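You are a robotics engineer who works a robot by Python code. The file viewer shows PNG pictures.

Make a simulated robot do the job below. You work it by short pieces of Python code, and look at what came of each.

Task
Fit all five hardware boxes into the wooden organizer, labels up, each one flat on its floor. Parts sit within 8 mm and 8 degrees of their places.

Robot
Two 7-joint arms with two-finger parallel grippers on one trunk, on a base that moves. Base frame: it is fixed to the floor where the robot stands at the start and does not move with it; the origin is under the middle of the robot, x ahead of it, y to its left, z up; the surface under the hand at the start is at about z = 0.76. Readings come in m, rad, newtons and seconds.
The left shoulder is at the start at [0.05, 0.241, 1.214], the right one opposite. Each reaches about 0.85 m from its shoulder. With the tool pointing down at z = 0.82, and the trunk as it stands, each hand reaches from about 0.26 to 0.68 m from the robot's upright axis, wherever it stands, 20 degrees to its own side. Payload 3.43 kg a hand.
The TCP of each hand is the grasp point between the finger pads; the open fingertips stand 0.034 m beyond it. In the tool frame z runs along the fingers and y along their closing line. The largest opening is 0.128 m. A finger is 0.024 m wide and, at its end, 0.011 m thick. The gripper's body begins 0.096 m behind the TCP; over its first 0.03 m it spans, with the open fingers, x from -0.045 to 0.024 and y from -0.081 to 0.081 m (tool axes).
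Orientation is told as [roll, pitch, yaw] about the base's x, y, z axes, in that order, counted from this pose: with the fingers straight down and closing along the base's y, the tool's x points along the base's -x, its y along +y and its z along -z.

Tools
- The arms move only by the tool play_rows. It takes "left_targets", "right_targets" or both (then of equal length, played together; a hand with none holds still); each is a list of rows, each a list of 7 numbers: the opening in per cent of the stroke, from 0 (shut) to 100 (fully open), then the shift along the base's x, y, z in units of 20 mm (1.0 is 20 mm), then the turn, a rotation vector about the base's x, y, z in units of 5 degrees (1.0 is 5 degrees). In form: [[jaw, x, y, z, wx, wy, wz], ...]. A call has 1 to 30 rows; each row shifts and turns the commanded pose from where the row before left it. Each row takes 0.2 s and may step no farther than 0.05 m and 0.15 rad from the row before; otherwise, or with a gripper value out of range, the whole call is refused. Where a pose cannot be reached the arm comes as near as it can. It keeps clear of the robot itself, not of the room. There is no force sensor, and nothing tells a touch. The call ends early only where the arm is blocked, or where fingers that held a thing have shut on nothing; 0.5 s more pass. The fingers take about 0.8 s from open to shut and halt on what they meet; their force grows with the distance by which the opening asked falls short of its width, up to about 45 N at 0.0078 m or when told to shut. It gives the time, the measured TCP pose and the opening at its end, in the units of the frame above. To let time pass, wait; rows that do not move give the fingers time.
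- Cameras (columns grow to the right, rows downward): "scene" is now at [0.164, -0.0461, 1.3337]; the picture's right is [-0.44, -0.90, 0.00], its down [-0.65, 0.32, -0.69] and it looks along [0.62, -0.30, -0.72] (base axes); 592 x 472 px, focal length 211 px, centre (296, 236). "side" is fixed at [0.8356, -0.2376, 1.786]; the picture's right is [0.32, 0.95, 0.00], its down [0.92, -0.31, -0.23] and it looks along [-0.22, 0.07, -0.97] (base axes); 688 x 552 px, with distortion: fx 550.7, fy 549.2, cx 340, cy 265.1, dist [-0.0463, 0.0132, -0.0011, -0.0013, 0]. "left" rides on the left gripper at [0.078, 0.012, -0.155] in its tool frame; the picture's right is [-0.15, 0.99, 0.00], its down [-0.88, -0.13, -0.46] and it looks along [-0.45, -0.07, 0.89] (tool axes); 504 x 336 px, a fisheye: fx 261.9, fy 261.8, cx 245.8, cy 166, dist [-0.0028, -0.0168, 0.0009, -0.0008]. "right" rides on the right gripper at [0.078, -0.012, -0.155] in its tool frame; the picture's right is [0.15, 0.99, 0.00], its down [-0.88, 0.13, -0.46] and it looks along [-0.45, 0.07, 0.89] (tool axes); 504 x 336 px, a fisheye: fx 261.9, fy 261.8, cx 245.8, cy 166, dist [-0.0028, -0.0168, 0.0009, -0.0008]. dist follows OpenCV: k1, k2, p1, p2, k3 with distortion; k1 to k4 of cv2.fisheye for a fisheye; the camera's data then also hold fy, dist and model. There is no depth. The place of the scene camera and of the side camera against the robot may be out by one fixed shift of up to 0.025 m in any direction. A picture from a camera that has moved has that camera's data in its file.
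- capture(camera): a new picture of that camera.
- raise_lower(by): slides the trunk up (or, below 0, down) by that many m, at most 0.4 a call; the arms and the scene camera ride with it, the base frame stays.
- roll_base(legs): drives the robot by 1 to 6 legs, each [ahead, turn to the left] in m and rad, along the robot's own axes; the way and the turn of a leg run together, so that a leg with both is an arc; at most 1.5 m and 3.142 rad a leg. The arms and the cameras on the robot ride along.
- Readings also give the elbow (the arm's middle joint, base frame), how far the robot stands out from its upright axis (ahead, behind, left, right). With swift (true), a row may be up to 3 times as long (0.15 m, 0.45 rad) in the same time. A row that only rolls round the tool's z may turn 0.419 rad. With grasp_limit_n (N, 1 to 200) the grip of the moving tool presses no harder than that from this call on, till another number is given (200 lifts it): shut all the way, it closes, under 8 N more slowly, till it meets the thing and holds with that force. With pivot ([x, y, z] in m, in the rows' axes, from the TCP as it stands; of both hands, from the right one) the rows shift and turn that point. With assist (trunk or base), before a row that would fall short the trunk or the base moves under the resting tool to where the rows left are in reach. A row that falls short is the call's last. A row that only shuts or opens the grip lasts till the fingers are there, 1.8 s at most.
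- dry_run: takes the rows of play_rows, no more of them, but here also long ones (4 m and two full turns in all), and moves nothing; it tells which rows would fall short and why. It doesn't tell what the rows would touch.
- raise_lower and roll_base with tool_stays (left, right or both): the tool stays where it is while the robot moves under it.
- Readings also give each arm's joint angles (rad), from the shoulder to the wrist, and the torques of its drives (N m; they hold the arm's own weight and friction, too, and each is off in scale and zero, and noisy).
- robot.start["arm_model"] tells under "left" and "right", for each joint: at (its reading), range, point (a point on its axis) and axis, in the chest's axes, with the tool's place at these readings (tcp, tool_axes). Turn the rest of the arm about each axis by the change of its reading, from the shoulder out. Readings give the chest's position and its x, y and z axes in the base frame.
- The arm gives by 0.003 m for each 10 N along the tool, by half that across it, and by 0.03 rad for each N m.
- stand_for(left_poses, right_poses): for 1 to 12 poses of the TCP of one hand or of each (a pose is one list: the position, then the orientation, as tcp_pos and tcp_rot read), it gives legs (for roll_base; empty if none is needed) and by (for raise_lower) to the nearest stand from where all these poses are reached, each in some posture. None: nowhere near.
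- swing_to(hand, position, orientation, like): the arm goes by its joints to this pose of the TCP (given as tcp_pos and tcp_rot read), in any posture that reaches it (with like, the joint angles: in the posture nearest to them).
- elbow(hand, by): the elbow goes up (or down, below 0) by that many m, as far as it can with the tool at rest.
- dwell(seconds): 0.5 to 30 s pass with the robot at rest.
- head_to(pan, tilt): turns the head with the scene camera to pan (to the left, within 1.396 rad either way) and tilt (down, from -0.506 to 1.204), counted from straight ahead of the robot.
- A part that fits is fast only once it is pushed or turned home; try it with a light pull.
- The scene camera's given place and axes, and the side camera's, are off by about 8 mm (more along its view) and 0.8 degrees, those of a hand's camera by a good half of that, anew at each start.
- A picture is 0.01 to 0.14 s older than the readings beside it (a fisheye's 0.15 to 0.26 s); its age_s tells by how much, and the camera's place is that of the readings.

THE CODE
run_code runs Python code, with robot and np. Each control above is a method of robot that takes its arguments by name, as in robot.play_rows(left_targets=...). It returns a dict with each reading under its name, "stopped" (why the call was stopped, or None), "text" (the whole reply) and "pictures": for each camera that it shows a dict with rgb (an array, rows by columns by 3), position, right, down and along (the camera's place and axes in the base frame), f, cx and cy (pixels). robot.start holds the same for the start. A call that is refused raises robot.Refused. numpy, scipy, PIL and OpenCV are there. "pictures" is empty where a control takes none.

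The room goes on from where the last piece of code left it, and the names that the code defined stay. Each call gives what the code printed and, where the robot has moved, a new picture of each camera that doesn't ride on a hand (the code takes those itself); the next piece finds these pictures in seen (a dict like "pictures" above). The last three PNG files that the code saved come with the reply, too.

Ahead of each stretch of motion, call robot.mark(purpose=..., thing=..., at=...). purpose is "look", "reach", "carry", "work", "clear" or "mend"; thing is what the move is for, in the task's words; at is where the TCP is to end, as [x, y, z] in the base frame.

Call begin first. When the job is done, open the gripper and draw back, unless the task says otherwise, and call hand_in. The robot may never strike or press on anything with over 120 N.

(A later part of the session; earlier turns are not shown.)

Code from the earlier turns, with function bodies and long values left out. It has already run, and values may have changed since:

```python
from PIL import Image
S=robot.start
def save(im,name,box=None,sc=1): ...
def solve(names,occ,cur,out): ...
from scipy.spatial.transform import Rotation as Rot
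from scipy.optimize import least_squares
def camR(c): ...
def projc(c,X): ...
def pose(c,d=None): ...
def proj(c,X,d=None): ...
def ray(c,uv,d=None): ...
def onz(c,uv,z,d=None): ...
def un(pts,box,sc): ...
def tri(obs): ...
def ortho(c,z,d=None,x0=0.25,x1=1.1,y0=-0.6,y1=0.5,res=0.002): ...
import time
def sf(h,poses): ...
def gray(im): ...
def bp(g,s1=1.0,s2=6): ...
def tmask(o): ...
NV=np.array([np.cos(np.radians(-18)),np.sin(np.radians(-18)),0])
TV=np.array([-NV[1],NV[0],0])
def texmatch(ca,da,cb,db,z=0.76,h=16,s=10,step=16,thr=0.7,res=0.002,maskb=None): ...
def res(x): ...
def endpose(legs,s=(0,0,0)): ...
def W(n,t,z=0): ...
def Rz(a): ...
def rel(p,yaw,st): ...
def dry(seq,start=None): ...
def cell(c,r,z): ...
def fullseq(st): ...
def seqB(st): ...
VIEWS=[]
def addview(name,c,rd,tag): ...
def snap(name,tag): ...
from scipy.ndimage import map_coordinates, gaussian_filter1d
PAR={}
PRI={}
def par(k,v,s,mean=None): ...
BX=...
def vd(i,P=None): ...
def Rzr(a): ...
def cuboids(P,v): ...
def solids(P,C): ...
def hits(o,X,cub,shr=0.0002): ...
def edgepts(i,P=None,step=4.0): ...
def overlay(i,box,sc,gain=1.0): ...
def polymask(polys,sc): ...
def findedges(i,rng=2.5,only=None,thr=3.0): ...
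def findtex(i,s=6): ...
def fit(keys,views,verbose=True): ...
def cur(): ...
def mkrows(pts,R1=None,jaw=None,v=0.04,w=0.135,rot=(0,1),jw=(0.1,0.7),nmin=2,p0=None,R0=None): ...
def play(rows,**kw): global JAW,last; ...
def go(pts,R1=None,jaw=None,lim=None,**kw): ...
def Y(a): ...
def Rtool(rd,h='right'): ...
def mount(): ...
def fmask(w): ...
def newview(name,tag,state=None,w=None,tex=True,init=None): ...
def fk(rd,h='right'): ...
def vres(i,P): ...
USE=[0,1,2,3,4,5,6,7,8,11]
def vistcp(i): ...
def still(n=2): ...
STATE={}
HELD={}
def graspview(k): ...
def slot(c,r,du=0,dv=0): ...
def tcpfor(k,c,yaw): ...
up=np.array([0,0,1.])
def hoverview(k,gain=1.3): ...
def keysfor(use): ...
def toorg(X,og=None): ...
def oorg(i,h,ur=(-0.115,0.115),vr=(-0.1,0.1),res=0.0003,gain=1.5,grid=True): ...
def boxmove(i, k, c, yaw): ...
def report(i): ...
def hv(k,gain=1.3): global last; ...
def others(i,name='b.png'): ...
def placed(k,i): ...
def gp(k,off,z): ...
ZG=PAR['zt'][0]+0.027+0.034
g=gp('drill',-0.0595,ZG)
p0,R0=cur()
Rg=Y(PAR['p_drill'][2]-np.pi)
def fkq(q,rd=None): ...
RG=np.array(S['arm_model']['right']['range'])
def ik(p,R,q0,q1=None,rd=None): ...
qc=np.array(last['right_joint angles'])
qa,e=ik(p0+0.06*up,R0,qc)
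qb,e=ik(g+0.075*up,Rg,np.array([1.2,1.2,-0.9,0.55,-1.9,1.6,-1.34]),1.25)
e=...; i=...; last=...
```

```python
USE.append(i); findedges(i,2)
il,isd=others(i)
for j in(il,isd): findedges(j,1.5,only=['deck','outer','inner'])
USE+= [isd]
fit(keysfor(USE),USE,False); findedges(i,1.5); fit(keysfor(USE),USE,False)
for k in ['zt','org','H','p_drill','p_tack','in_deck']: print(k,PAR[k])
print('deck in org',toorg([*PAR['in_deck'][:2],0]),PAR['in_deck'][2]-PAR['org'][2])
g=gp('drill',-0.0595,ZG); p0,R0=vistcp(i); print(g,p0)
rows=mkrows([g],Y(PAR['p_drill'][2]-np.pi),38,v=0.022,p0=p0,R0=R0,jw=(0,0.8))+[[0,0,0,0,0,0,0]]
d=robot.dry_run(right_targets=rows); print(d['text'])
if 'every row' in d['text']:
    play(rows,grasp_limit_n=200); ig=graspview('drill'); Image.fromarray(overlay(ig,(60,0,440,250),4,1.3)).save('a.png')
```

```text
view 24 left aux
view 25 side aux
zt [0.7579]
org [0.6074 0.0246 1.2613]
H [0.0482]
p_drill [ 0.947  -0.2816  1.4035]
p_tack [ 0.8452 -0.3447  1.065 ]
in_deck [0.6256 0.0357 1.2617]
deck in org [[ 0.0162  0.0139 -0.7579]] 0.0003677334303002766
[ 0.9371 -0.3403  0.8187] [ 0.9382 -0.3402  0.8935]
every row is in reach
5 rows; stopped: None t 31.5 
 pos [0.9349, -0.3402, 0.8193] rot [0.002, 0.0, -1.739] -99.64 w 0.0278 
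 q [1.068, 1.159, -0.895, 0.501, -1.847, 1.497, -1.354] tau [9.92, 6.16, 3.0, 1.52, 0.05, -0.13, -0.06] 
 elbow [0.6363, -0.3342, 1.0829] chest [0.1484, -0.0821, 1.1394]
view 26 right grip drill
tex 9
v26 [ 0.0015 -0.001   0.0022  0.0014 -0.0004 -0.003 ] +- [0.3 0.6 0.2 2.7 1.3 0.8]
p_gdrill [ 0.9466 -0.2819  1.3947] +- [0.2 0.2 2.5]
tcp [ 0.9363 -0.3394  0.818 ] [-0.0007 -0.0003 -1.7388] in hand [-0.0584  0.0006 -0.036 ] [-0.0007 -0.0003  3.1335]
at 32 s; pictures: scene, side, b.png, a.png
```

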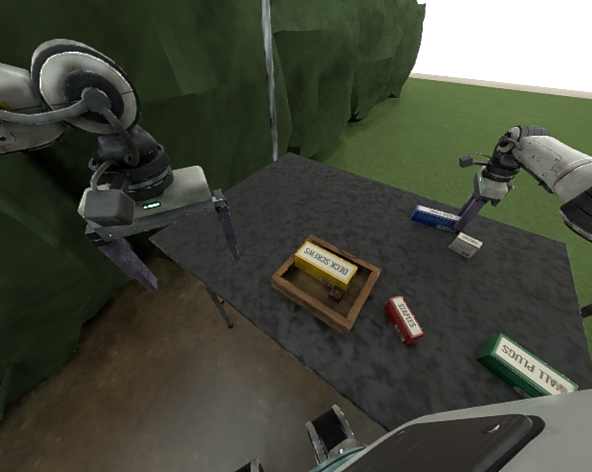

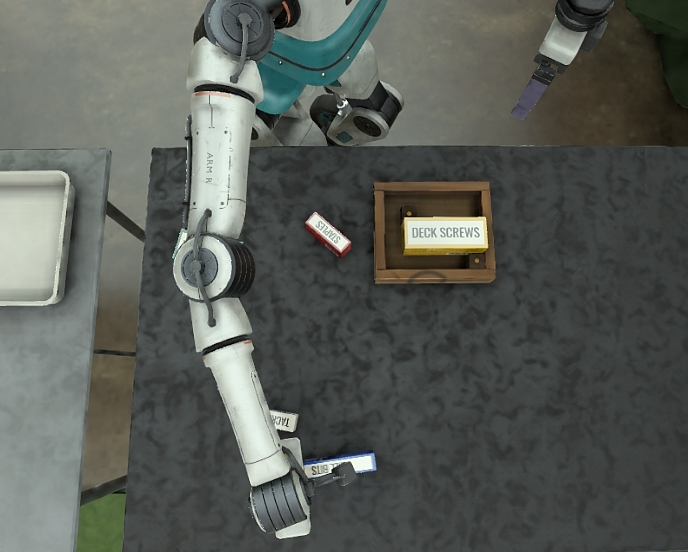

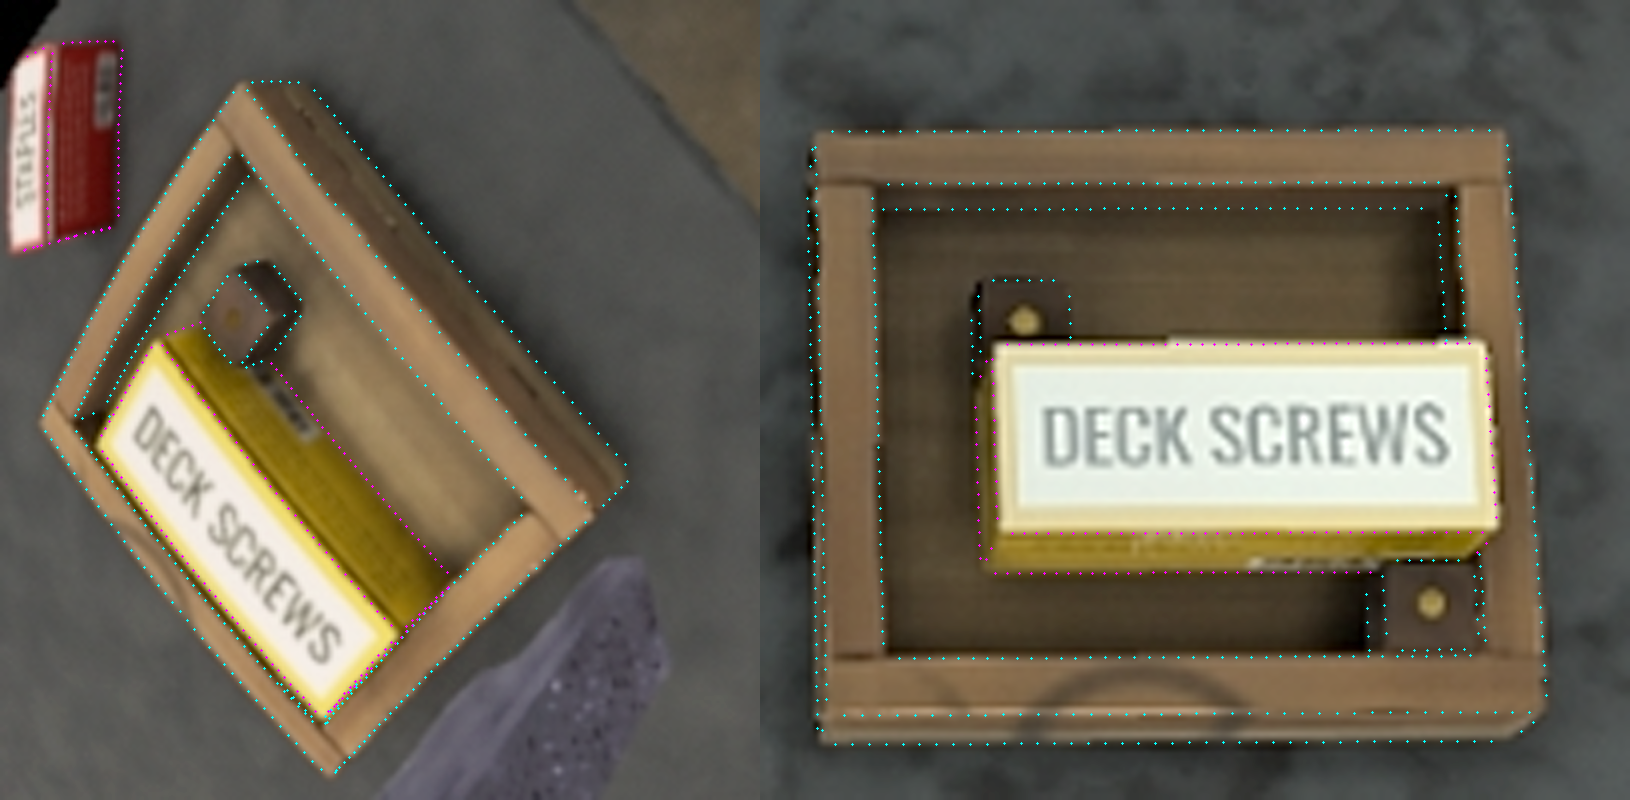

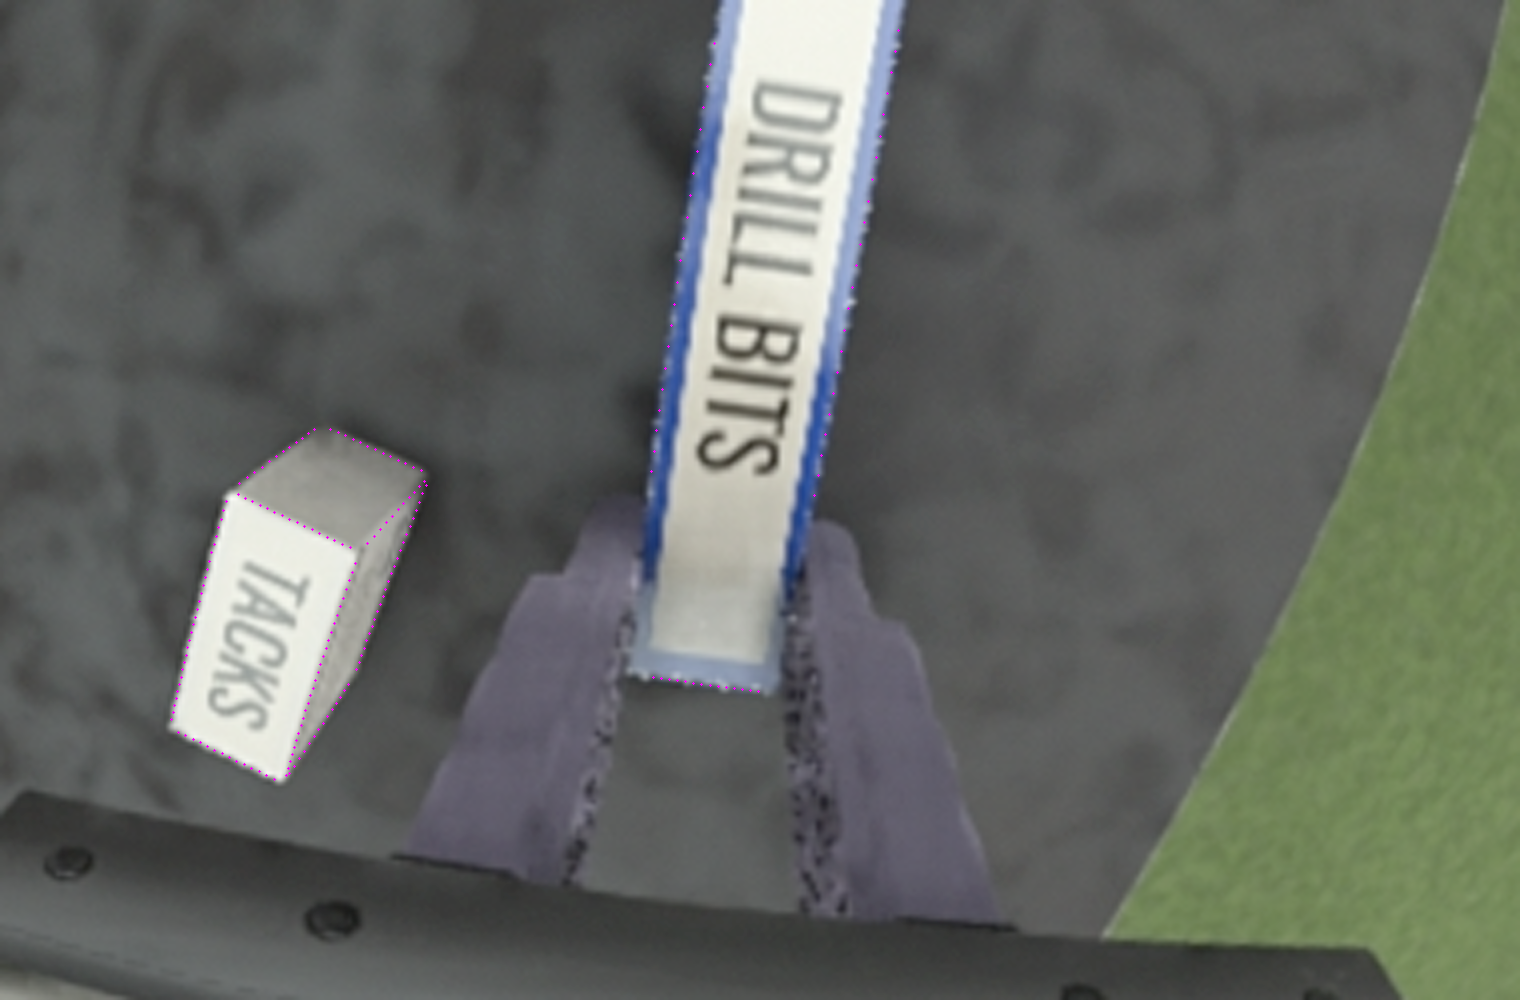

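```python
HELD['drill']=(np.array([-0.0584,0.0,-0.036]),Rot.from_euler('xyz',[-0.0007,-0.0003,np.pi-0.002]))
pt,Rt=tcpfor('drill',slot(2,4),PAR['org'][2]); print(pt)
robot.mark(purpose='carry',thing='drill bits box',at=list(map(float,pt)))
play([[0,0,0,0.5,0,0,0],[0,0,0,0.75,0,0,0]])
c=robot.capture(camera='right')['pictures']['right']; s=robot.capture(camera='scene')['pictures']['scene']
save(np.hstack([VIEWS[ig]['c']['rgb'][:200,180:320],c['rgb'][:200,180:320]]),'a.png',None,5); save(s['rgb'],'b.png',(395,180,495,265),8)
```

```text
[ 0.6424 -0.0636  0.8404]
2 rows; stopped: None t 32.4 
 pos [0.9367, -0.3397, 0.8455] rot [-0.004, -0.004, -1.737] -99.52 w 0.0278 
 q [1.133, 1.175, -0.906, 0.515, -1.878, 1.555, -1.353] tau [10.09, 7.1, 3.62, 2.57, 0.3, -0.14, 0.03] 
 elbow [0.6379, -0.3359, 1.093] chest [0.1488, -0.0822, 1.1394]
at 32 s; pictures: scene, side, a.png, b.png
```

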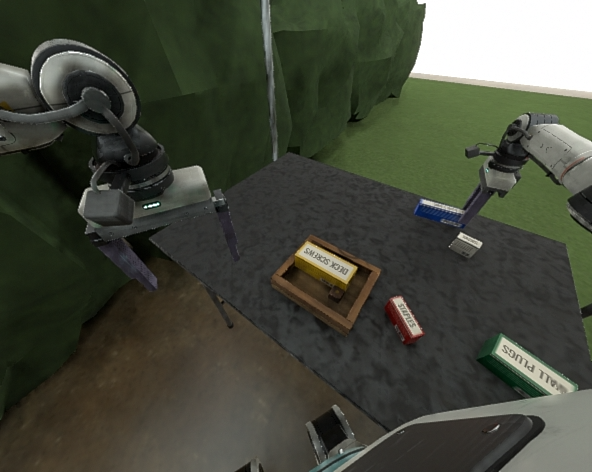

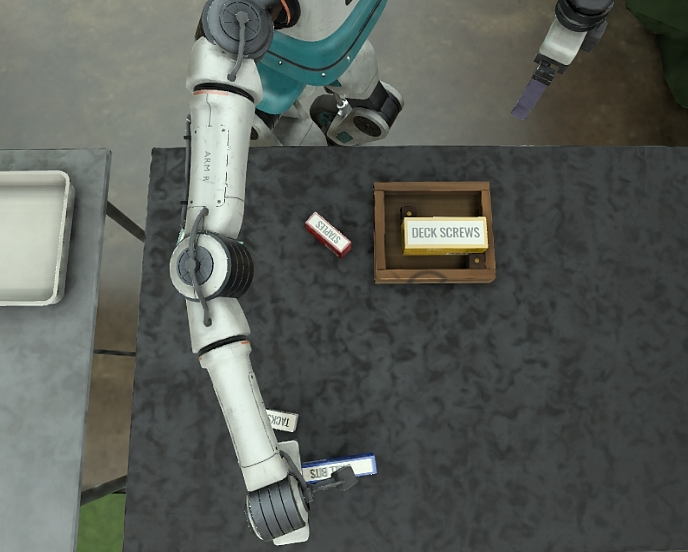

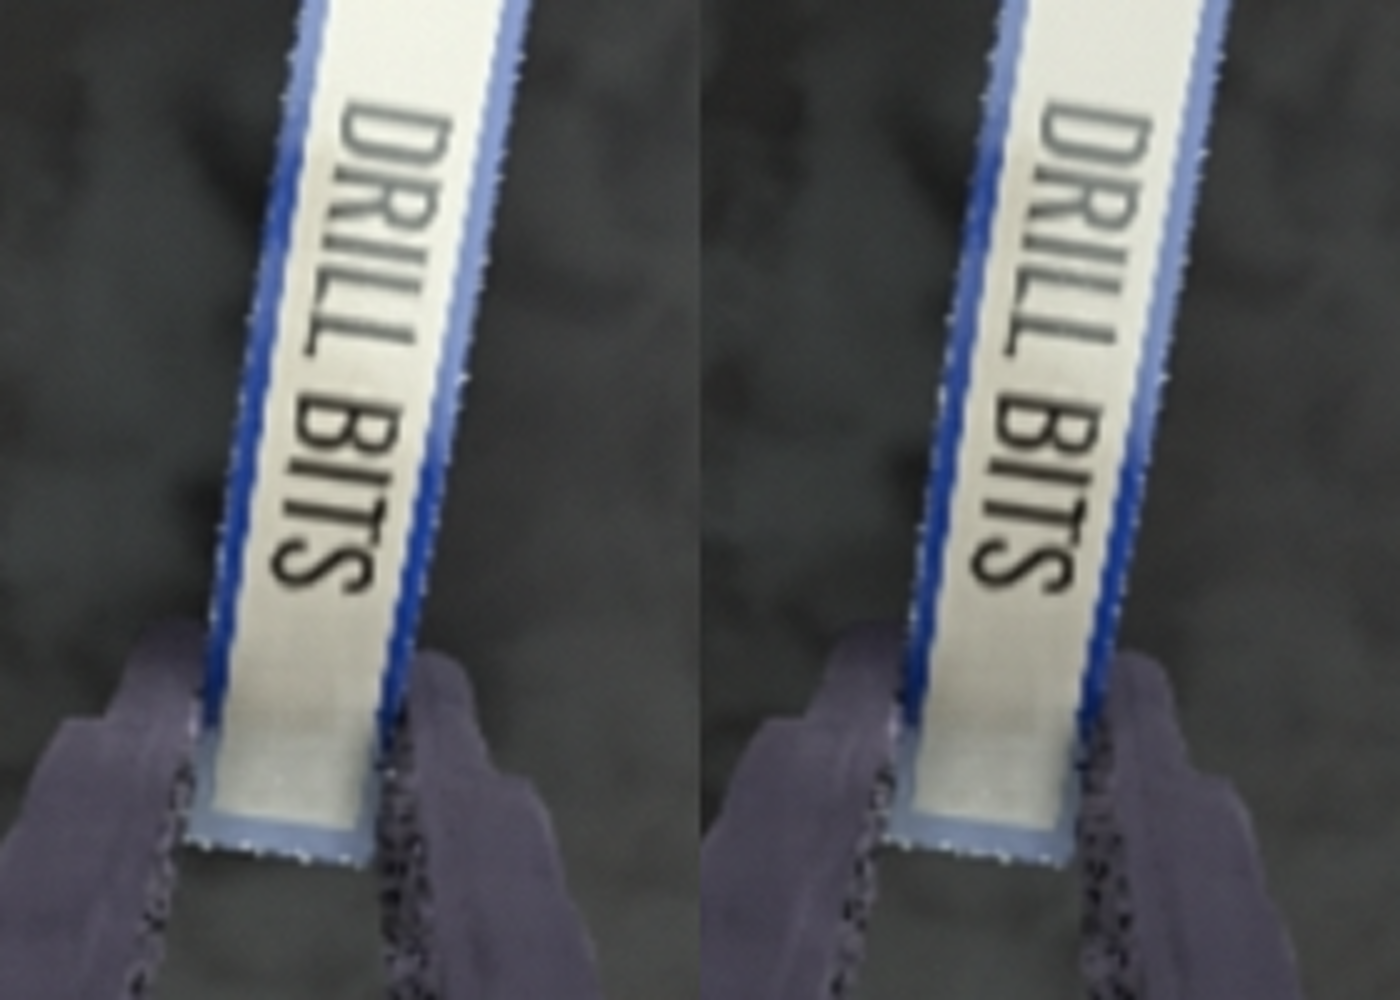

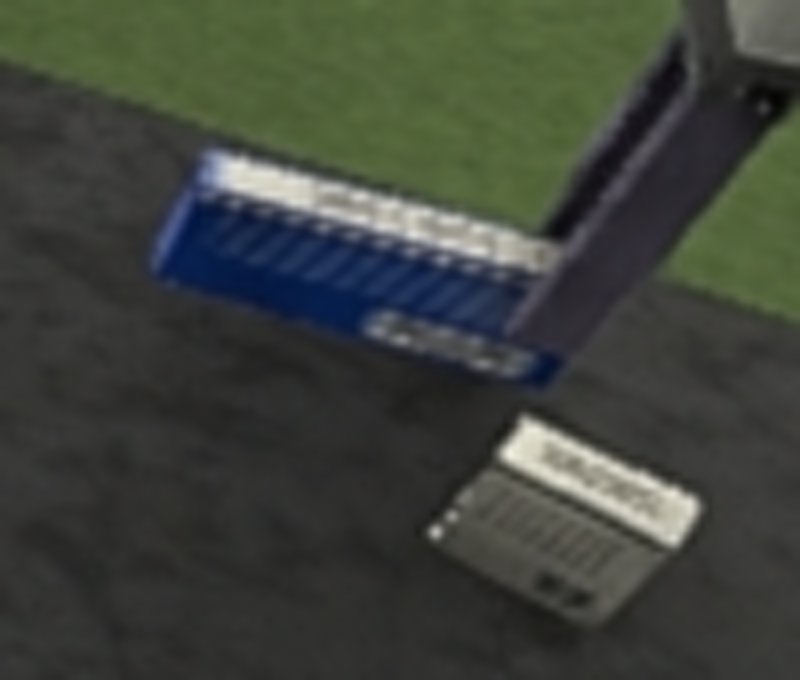

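```python
p0,R0=cur()
if go([p0+0.02*up,p0+0.07*up-0.02*NV+0.02*TV,pt+0.085*up+0.02*NV,pt+0.055*up],Rt,rot=(0.15,0.8),v=0.036):
    ih=hv('drill'); il,isd=others(ih)
```

```text
15 rows; stopped: None t 35.8 
 pos [0.6428, -0.0637, 0.8931] rot [-0.001, -0.001, -1.885] -108.0 w 0.0278 
 q [1.005, 1.258, -0.958, 2.131, -1.676, 1.716, 0.321] tau [9.19, 4.25, 6.74, 0.69, 0.09, -0.25, -0.07] 
 elbow [0.6263, -0.3613, 1.0862] chest [0.1494, -0.0804, 1.1394]
view 27 right hover drill
tex 108
[ 0.6427 -0.0647  0.8939] [ 0.0007  0.0007 -1.8853] [0.6427, -0.0639, 0.893] [-0.001, 0.001, -1.885] [ 0.0003  0.0002 -0.0005  0.0014  0.0026 -0.0005]
box in org [[-0.0158  0.0611  0.1   ]] rpy [-0.0014 -0.001  -0.007 ]
box in org [[-0.0152  0.0615  0.1009]] rpy [-0.0014 -0.006  -0.0105]
view 28 left aux
view 29 side aux
at 36 s; pictures: scene, side, a.png, b.png
```

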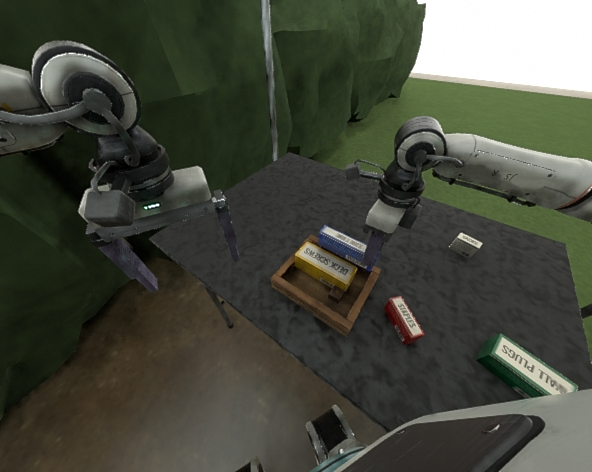

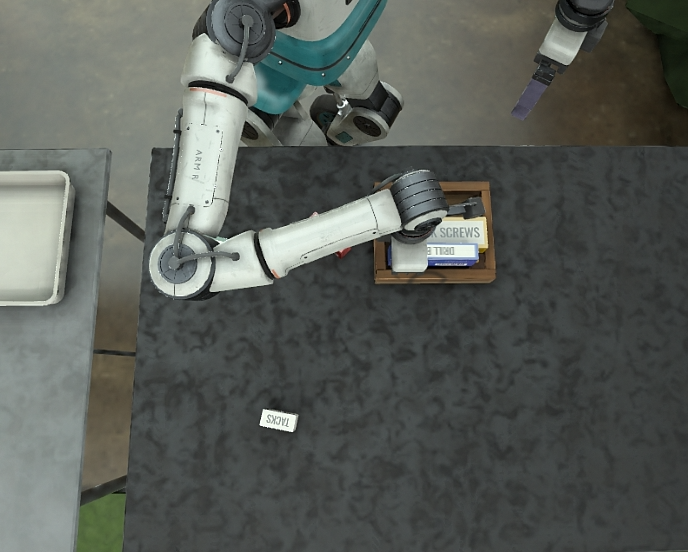

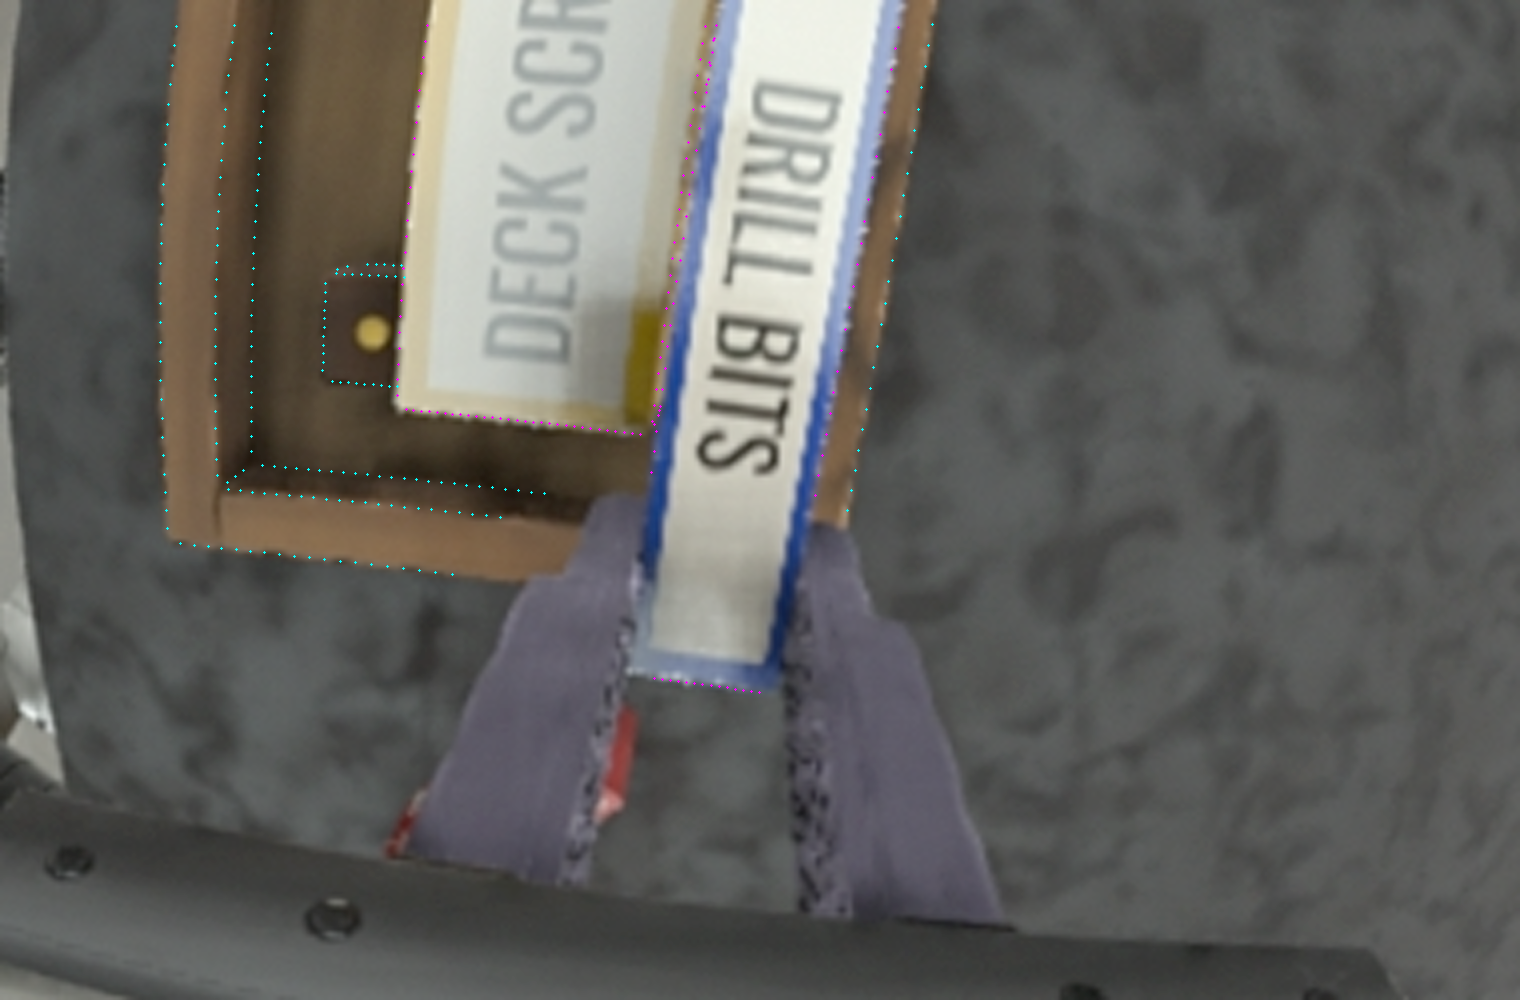

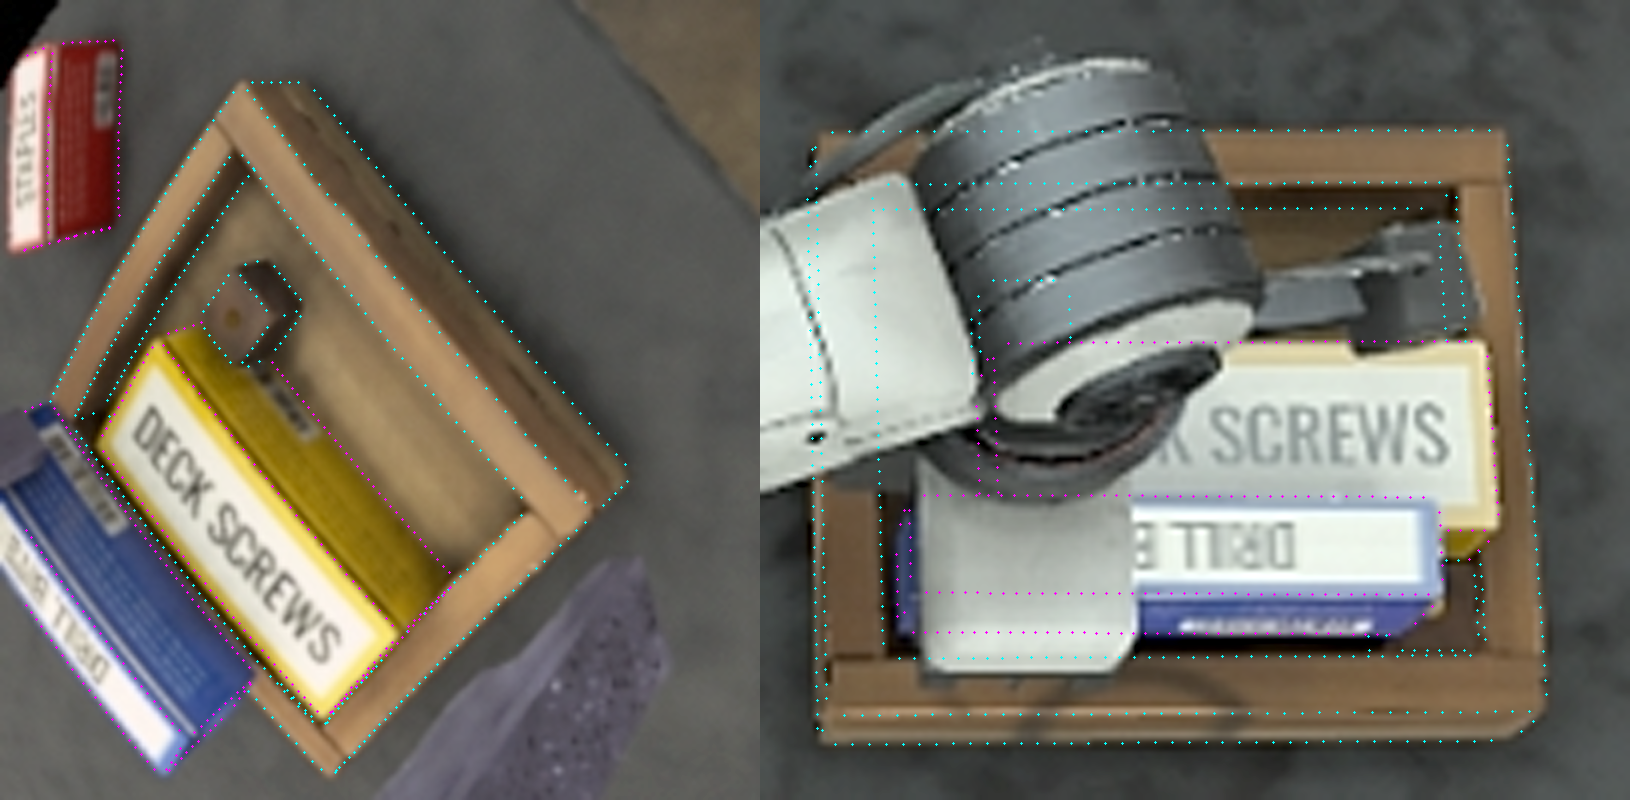

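```python
par('lab',[0.92,0.78],0.03)
cuboids0=cuboids
def cuboids(P,v):
    C=cuboids0(P,v)
    for k in list(C):
        if k in BX and k!='tack':
            c,R,h=C[k]; C['L'+k]=(c+R@[0,0,h[2]+0.0003],R,np.array([h[0]*P['lab'][0],h[1]*P['lab'][1],0.00001]))
    return C
solids0=solids
def solids(P,C): return solids0(P,{k:v for k,v in C.items() if k[0]!='L'})
def findedges(i,rng=2.5,only=None,thr=3.0):
    v=VIEWS[i]; im=v['c']['rgb'].astype(np.float32); g0=im@np.array([.3,.55,.15],np.float32); g1=im.min(2); obs=[]; ss=np.arange(-rng-1,rng+1.01,0.25)
    only=only or v.get('only')
    for E in edgepts(i):
        k=E['k']; g=g0; wt=1
        if only is not None and k.lstrip('L') not in only: continue
        if k[0]=='L':
            if E['e'][2]!=1: continue
            g=g1 if k=='Ldeck' else g0
        elif k=='inner':
            if E['ax']==2: continue
        elif not E['sil']: continue
        if k in('drill','wall','stap'): wt=0.35
        pts=E['uv'][:,None,None,:]+E['nr'][:,None,None,:]*ss[None,:,None,None]+E['tg'][:,None,None,:]*np.arange(-1.5,1.6,0.75)[None,None,:,None]
        pr=map_coordinates(g,[pts[...,1],pts[...,0]],order=1).mean(2); gr=gaussian_filter1d(pr,2.2,axis=1,order=1,mode='nearest')*4
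        gr=-gr if k[0]=='L' else abs(gr)
        for j in range(len(pr)):
            pk=[a for a in range(4,len(ss)-4) if gr[j,a]>=gr[j,a-1] and gr[j,a]>gr[j,a+1] and gr[j,a]>thr]
            if not pk: continue
            a=max(pk,key=lambda a:gr[j,a]**0.7*np.exp(-0.5*(ss[a]/(0.6*rng))**2)); y=gr[j,a-1:a+2]; s=ss[a]+0.125*(y[0]-y[2])/(y[0]-2*y[1]+y[2])
            obs.append((k,E['q'][j],E['uv'][j]+s*E['nr'][j],E['nr'][j],wt*min(1,gr[j,a]/12)*(0.5 if E['e'][2]<0 else 1)*(0.5 if k[0]=='L' and v['name']!='right' else 1)))
    v['edges']={k:[np.array([o[j] for o in obs if o[0]==k]) for j in(1,2,3,4)] for k in {o[0] for o in obs}}
VIEWS[25]['only']=['deck','outer','inner']
m=np.zeros((552,688),bool); m[222:,432:]=True; m[275:,:]=True; VIEWS[isd]['mask']=m; VIEWS[isd]['only']=['deck','drill','outer','inner']
USE+=[ih,isd,il]; PRI['v%d'%il]=(PAR['v8'].copy(),PRI['v8'][1])
t0=time.time()
for it in range(2):
    for j in USE: findedges(j,1.5)
    fit(keysfor(USE),USE,False); report(ih)
print(time.time()-t0)
for k in ['zt','org','od','H','lab','m_right','p_gdrill','p_wall','p_stap']: print(k,PAR[k])
print('deck in org',toorg([*PAR['in_deck'][:2],0]),PAR['in_deck'][2]-PAR['org'][2])
p,R=vistcp(ih); q=PAR['h%d'%ih]; print('in hand',R.inv().apply(q[:3]-p),(R.inv()*Rot.from_euler('xyz',q[3:])).as_euler('xyz'))
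Image.fromarray(overlay(ih,(90,0,330,190),6,1.3)).save('a.png')
Image.fromarray(np.hstack([overlay(il,(0,0,190,200),4,1.2)[:798],overlay(isd,(365,160,510,293),6,1.2)])).save('b.png')
```

```text
box in org [[-0.0153  0.0616  0.0999]] rpy [-0.0016  0.0031 -0.0118]
box in org [[-0.0153  0.0616  0.0998]] rpy [-0.0015  0.0032 -0.0121]
12.976126432418823
zt [0.7576]
org [0.6072 0.0245 1.262 ]
od [0.091  0.0758 0.0174 0.0453 0.0223 0.03   0.014  0.0453]
H [0.0497]
lab [0.9219 0.7639]
m_right [ 0.0056  0.0038 -0.0031 -0.0008 -0.0005  0.0005]
p_gdrill [ 0.9461 -0.2816  1.3956]
p_wall [ 0.5179 -0.3802  0.9948]
p_stap [ 0.5534 -0.1625  0.5365]
deck in org [[ 0.0158  0.0141 -0.7576]] 0.0001040310151489976
in hand [-0.0589  0.0005 -0.0365] [-0.0011  0.0039  3.1356]
at 36 s; pictures: a.png, b.png
```

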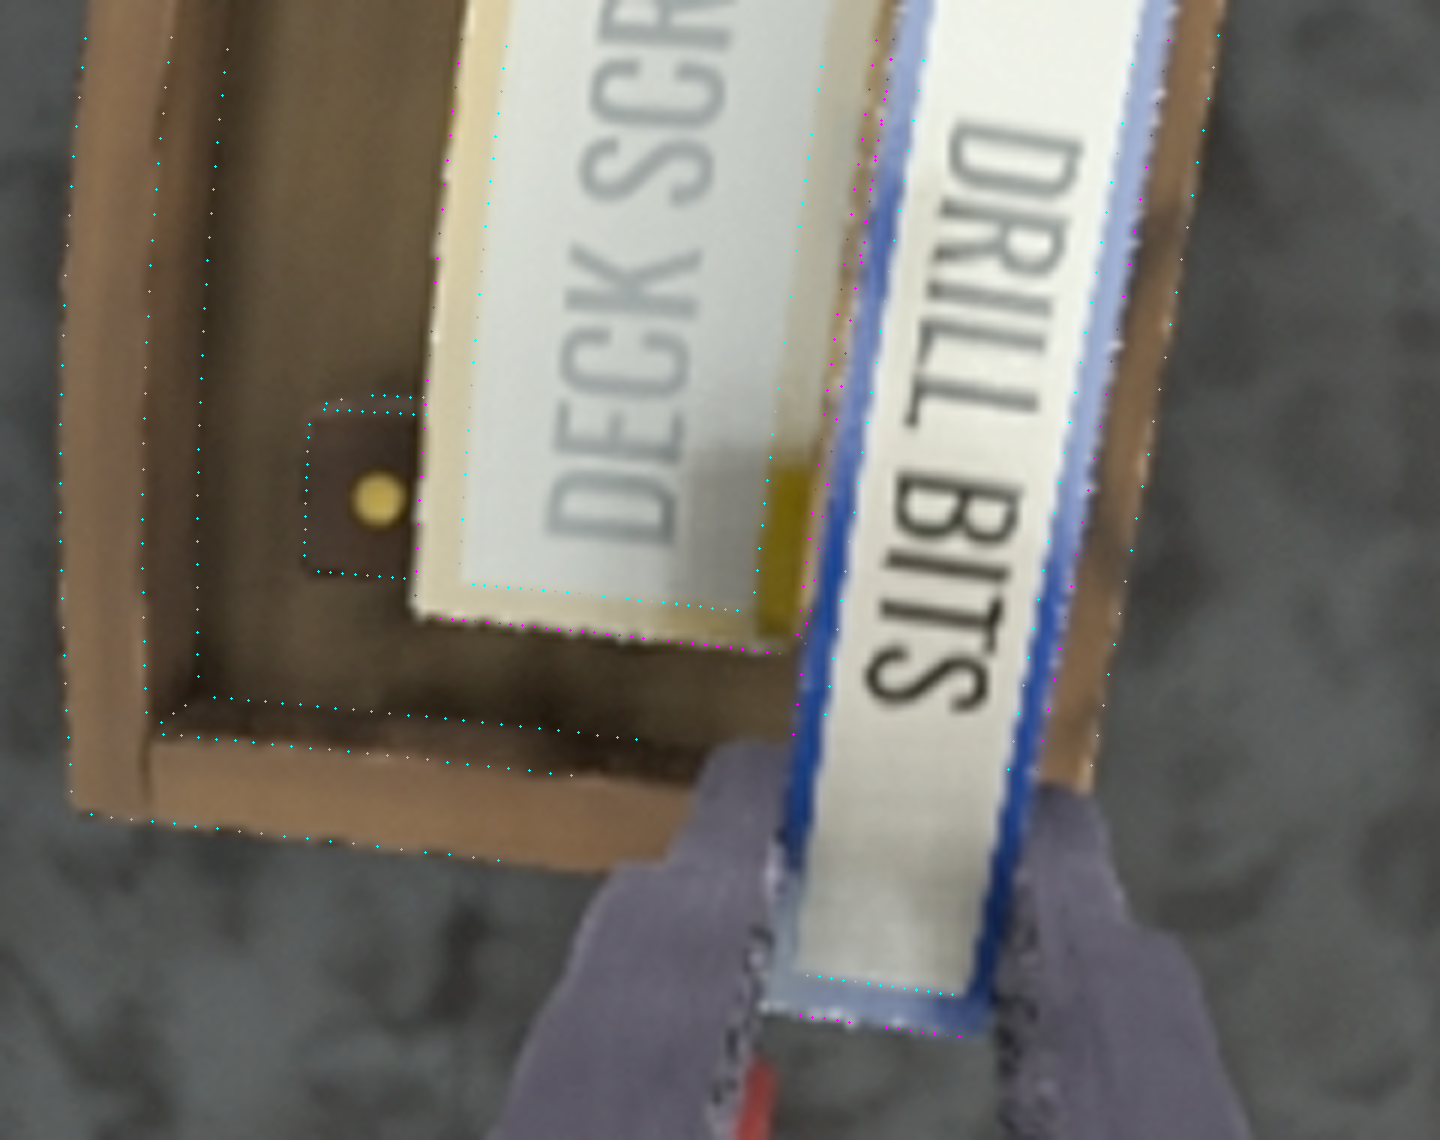

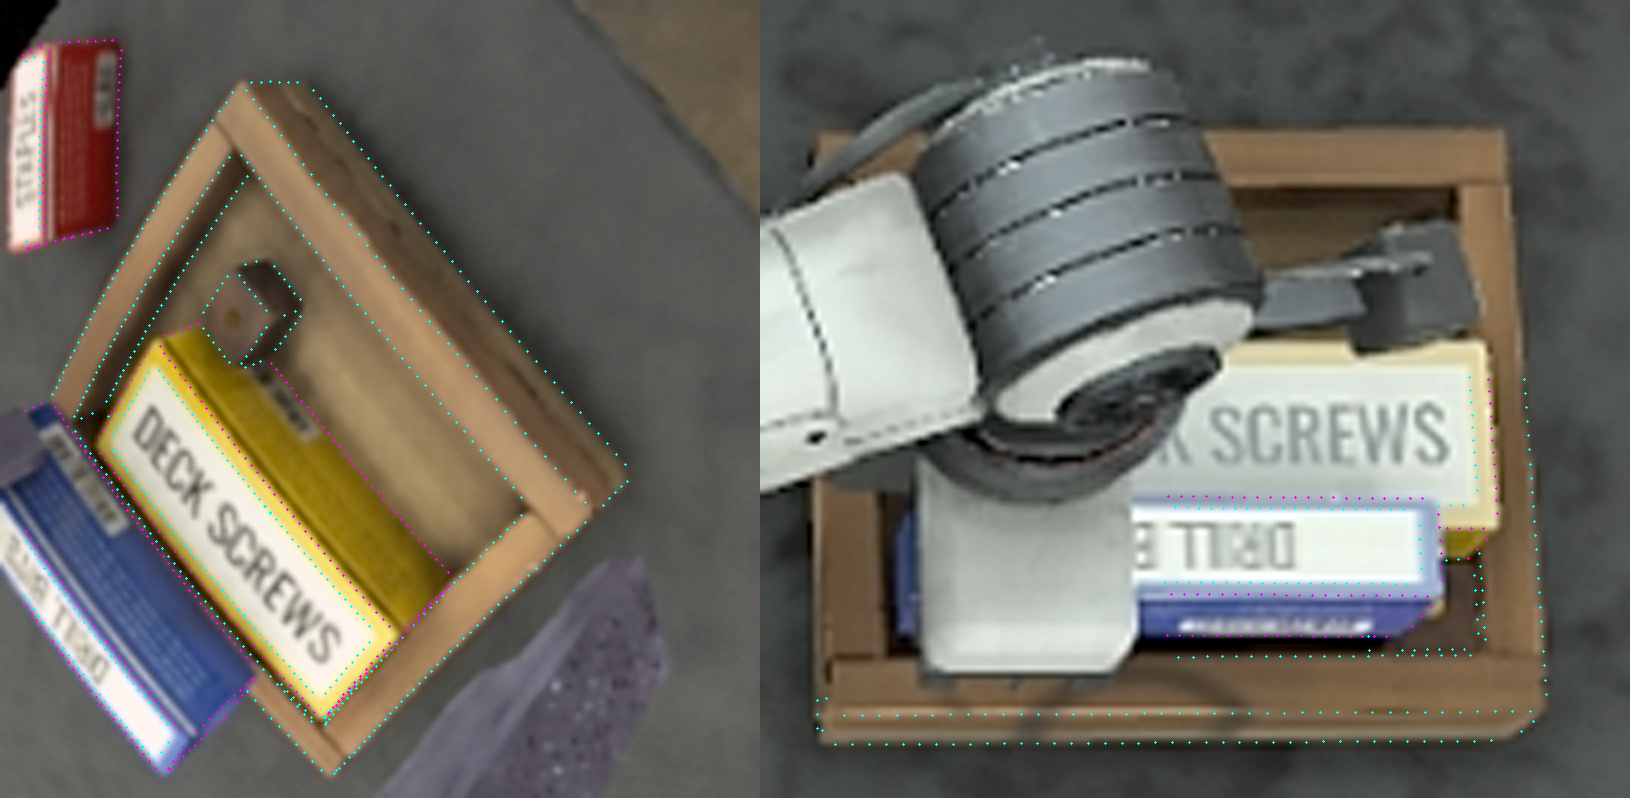

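```python
def sethold(k,i):
    p,R=vistcp(i); q=PAR['h%d'%i]; HELD[k]=(R.inv().apply(q[:3]-p),R.inv()*Rot.from_euler('xyz',q[3:]))
def descend(i,k,c,yaw,first=0.003,v=0.009):
    p0,R0,p1,R1=boxmove(i,k,c,yaw); d=p1-p0; rv=(R1*R0.inv()).as_rotvec(); print('shift',d,'turn',rv)
    rows=[[0,d[0]/0.02,d[1]/0.02,-first/0.02,*np.degrees(rv)/5]]; rest=d[2]+first; n=max(1,int(np.ceil(abs(rest)/v)))
    rows+=[[0,0,0,rest/n/0.02,0,0,0]]*n; rows=[list(map(float,r)) for r in rows]
    dd=robot.dry_run(right_targets=rows)
    if 'every row' not in dd['text']: print('NOT RUN',dd['text']); return
    return play(rows)
sethold('drill',ih)
descend(ih,'drill',slot(2,4,0,-0.0004)+0.025*up,PAR['org'][2])
ih=hv('drill'); il,isd=others(ih)
```

```text
shift [-0.0011  0.0005 -0.0279] turn [0.0035 0.0004 0.0121]
4 rows; stopped: None t 37.4 
 pos [0.6408, -0.0634, 0.8652] rot [0.002, 0.006, -1.878] -107.6 w 0.0278 
 q [0.942, 1.262, -0.99, 2.133, -1.738, 1.639, 0.309] tau [8.87, 4.58, 6.57, 1.46, -0.09, -0.29, 0.02] 
 elbow [0.6222, -0.3666, 1.0842] chest [0.1493, -0.0804, 1.1394]
view 30 right hover drill
tex 97
[ 0.6412 -0.0641  0.866 ] [ 0.0016  0.0069 -1.8768] [0.6407, -0.0634, 0.8653] [0.002, 0.006, -1.878] [ 0.0007 -0.0007  0.0008 -0.0002  0.0005  0.0007]
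box in org [[-0.015   0.0597  0.0723]] rpy [-0.0027 -0.003  -0.0033]
box in org [[-0.0152  0.0595  0.0719]] rpy [-0.0028 -0.0011 -0.003 ]
view 31 left aux
view 32 side aux
at 38 s; pictures: scene, side, a.png, b.png
```

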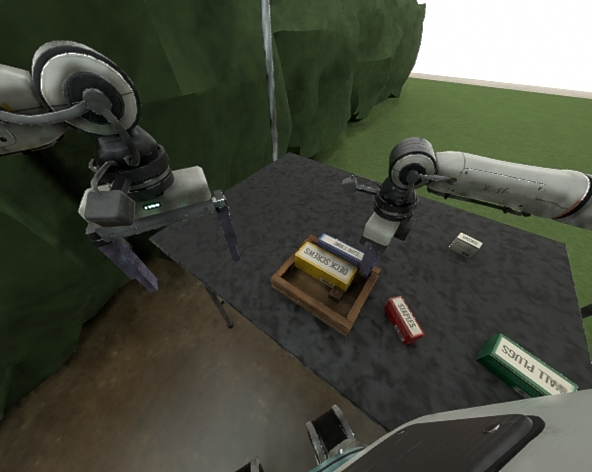

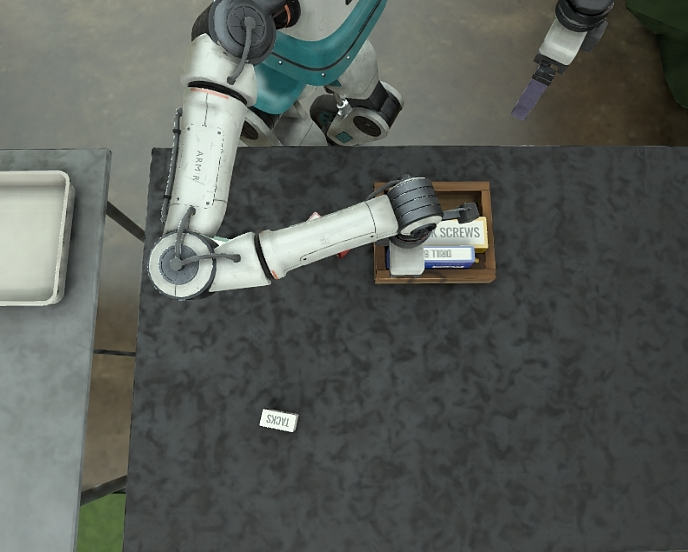

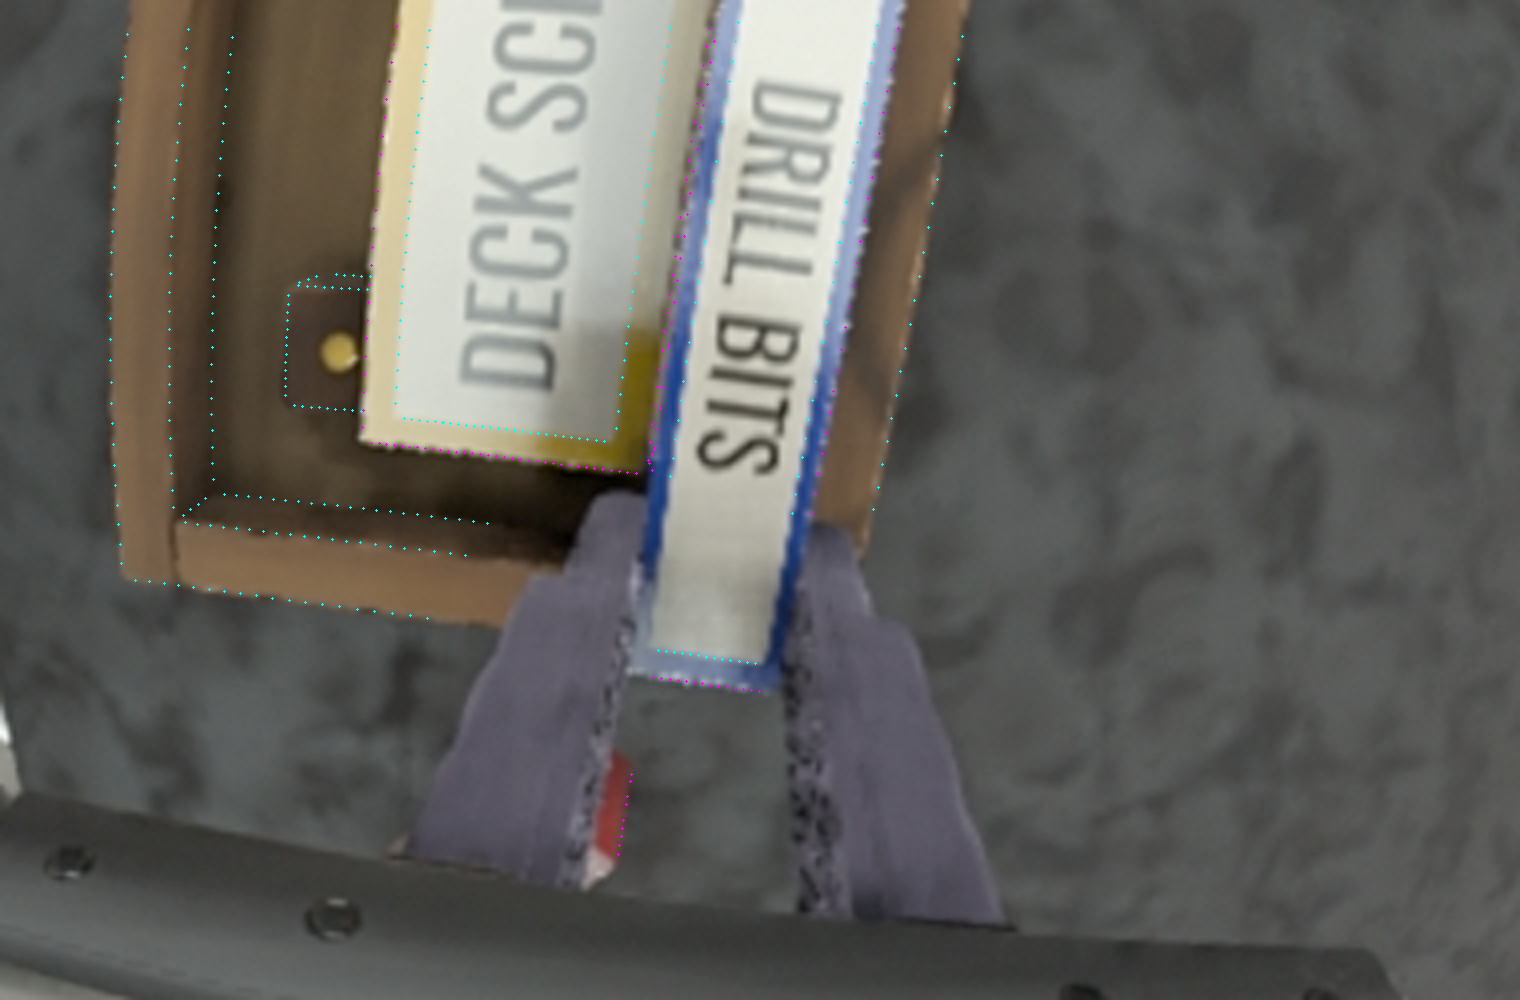

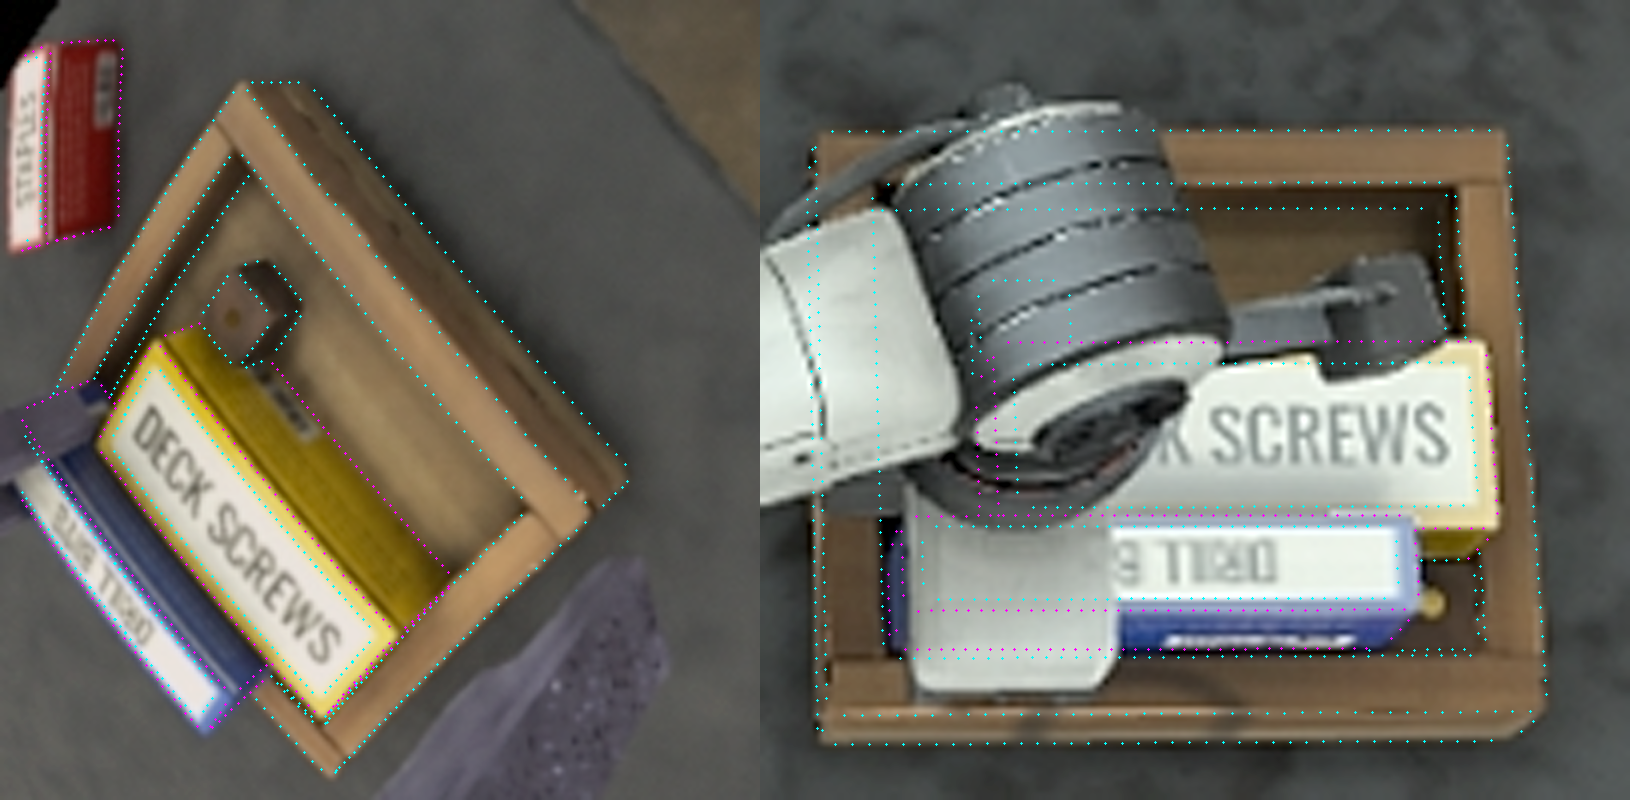

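```python
def insert(i,dx=(0,0),dyaw=0,extra=0.001):
    dz=slot(0,0)[2]-PAR['h%d'%i][2]-extra; l=dx[0]*TV+dx[1]*NV
    rows=[[0,l[0]/0.02,l[1]/0.02,0.08*dz/0.02,0,0,np.degrees(dyaw)/5]]+[[0,0,0,f*dz/0.02,0,0,0] for f in(0.22,0.28,0.28,0.14)]
    return play([list(map(float,r)) for r in rows])
insert(ih,(0,0.0002),0.002)
ih=hv('drill'); il,isd=others(ih)
```

```text
5 rows; stopped: None t 39.2 
 pos [0.6416, -0.0638, 0.8412] rot [0.003, 0.009, -1.869] -107.09 w 0.0278 
 q [0.894, 1.257, -1.018, 2.117, -1.792, 1.58, 0.291] tau [7.86, 5.33, 6.07, 1.56, -0.17, -0.29, -0.03] 
 elbow [0.6202, -0.3659, 1.0759] chest [0.1491, -0.0803, 1.1394]
view 33 right hover drill
tex 80
[ 0.642  -0.0641  0.8416] [ 0.0017  0.0079 -1.8688] [0.6416, -0.0638, 0.8412] [0.003, 0.009, -1.869] [ 0.0014  0.      0.     -0.0009 -0.0006 -0.0004]
box in org [[-0.0147  0.0599  0.0479]] rpy [-0.0028 -0.004   0.0047]
box in org [[-0.0149  0.0599  0.0475]] rpy [-0.0029 -0.001   0.0049]
view 34 left aux
view 35 side aux
at 40 s; pictures: scene, side, a.png, b.png
```

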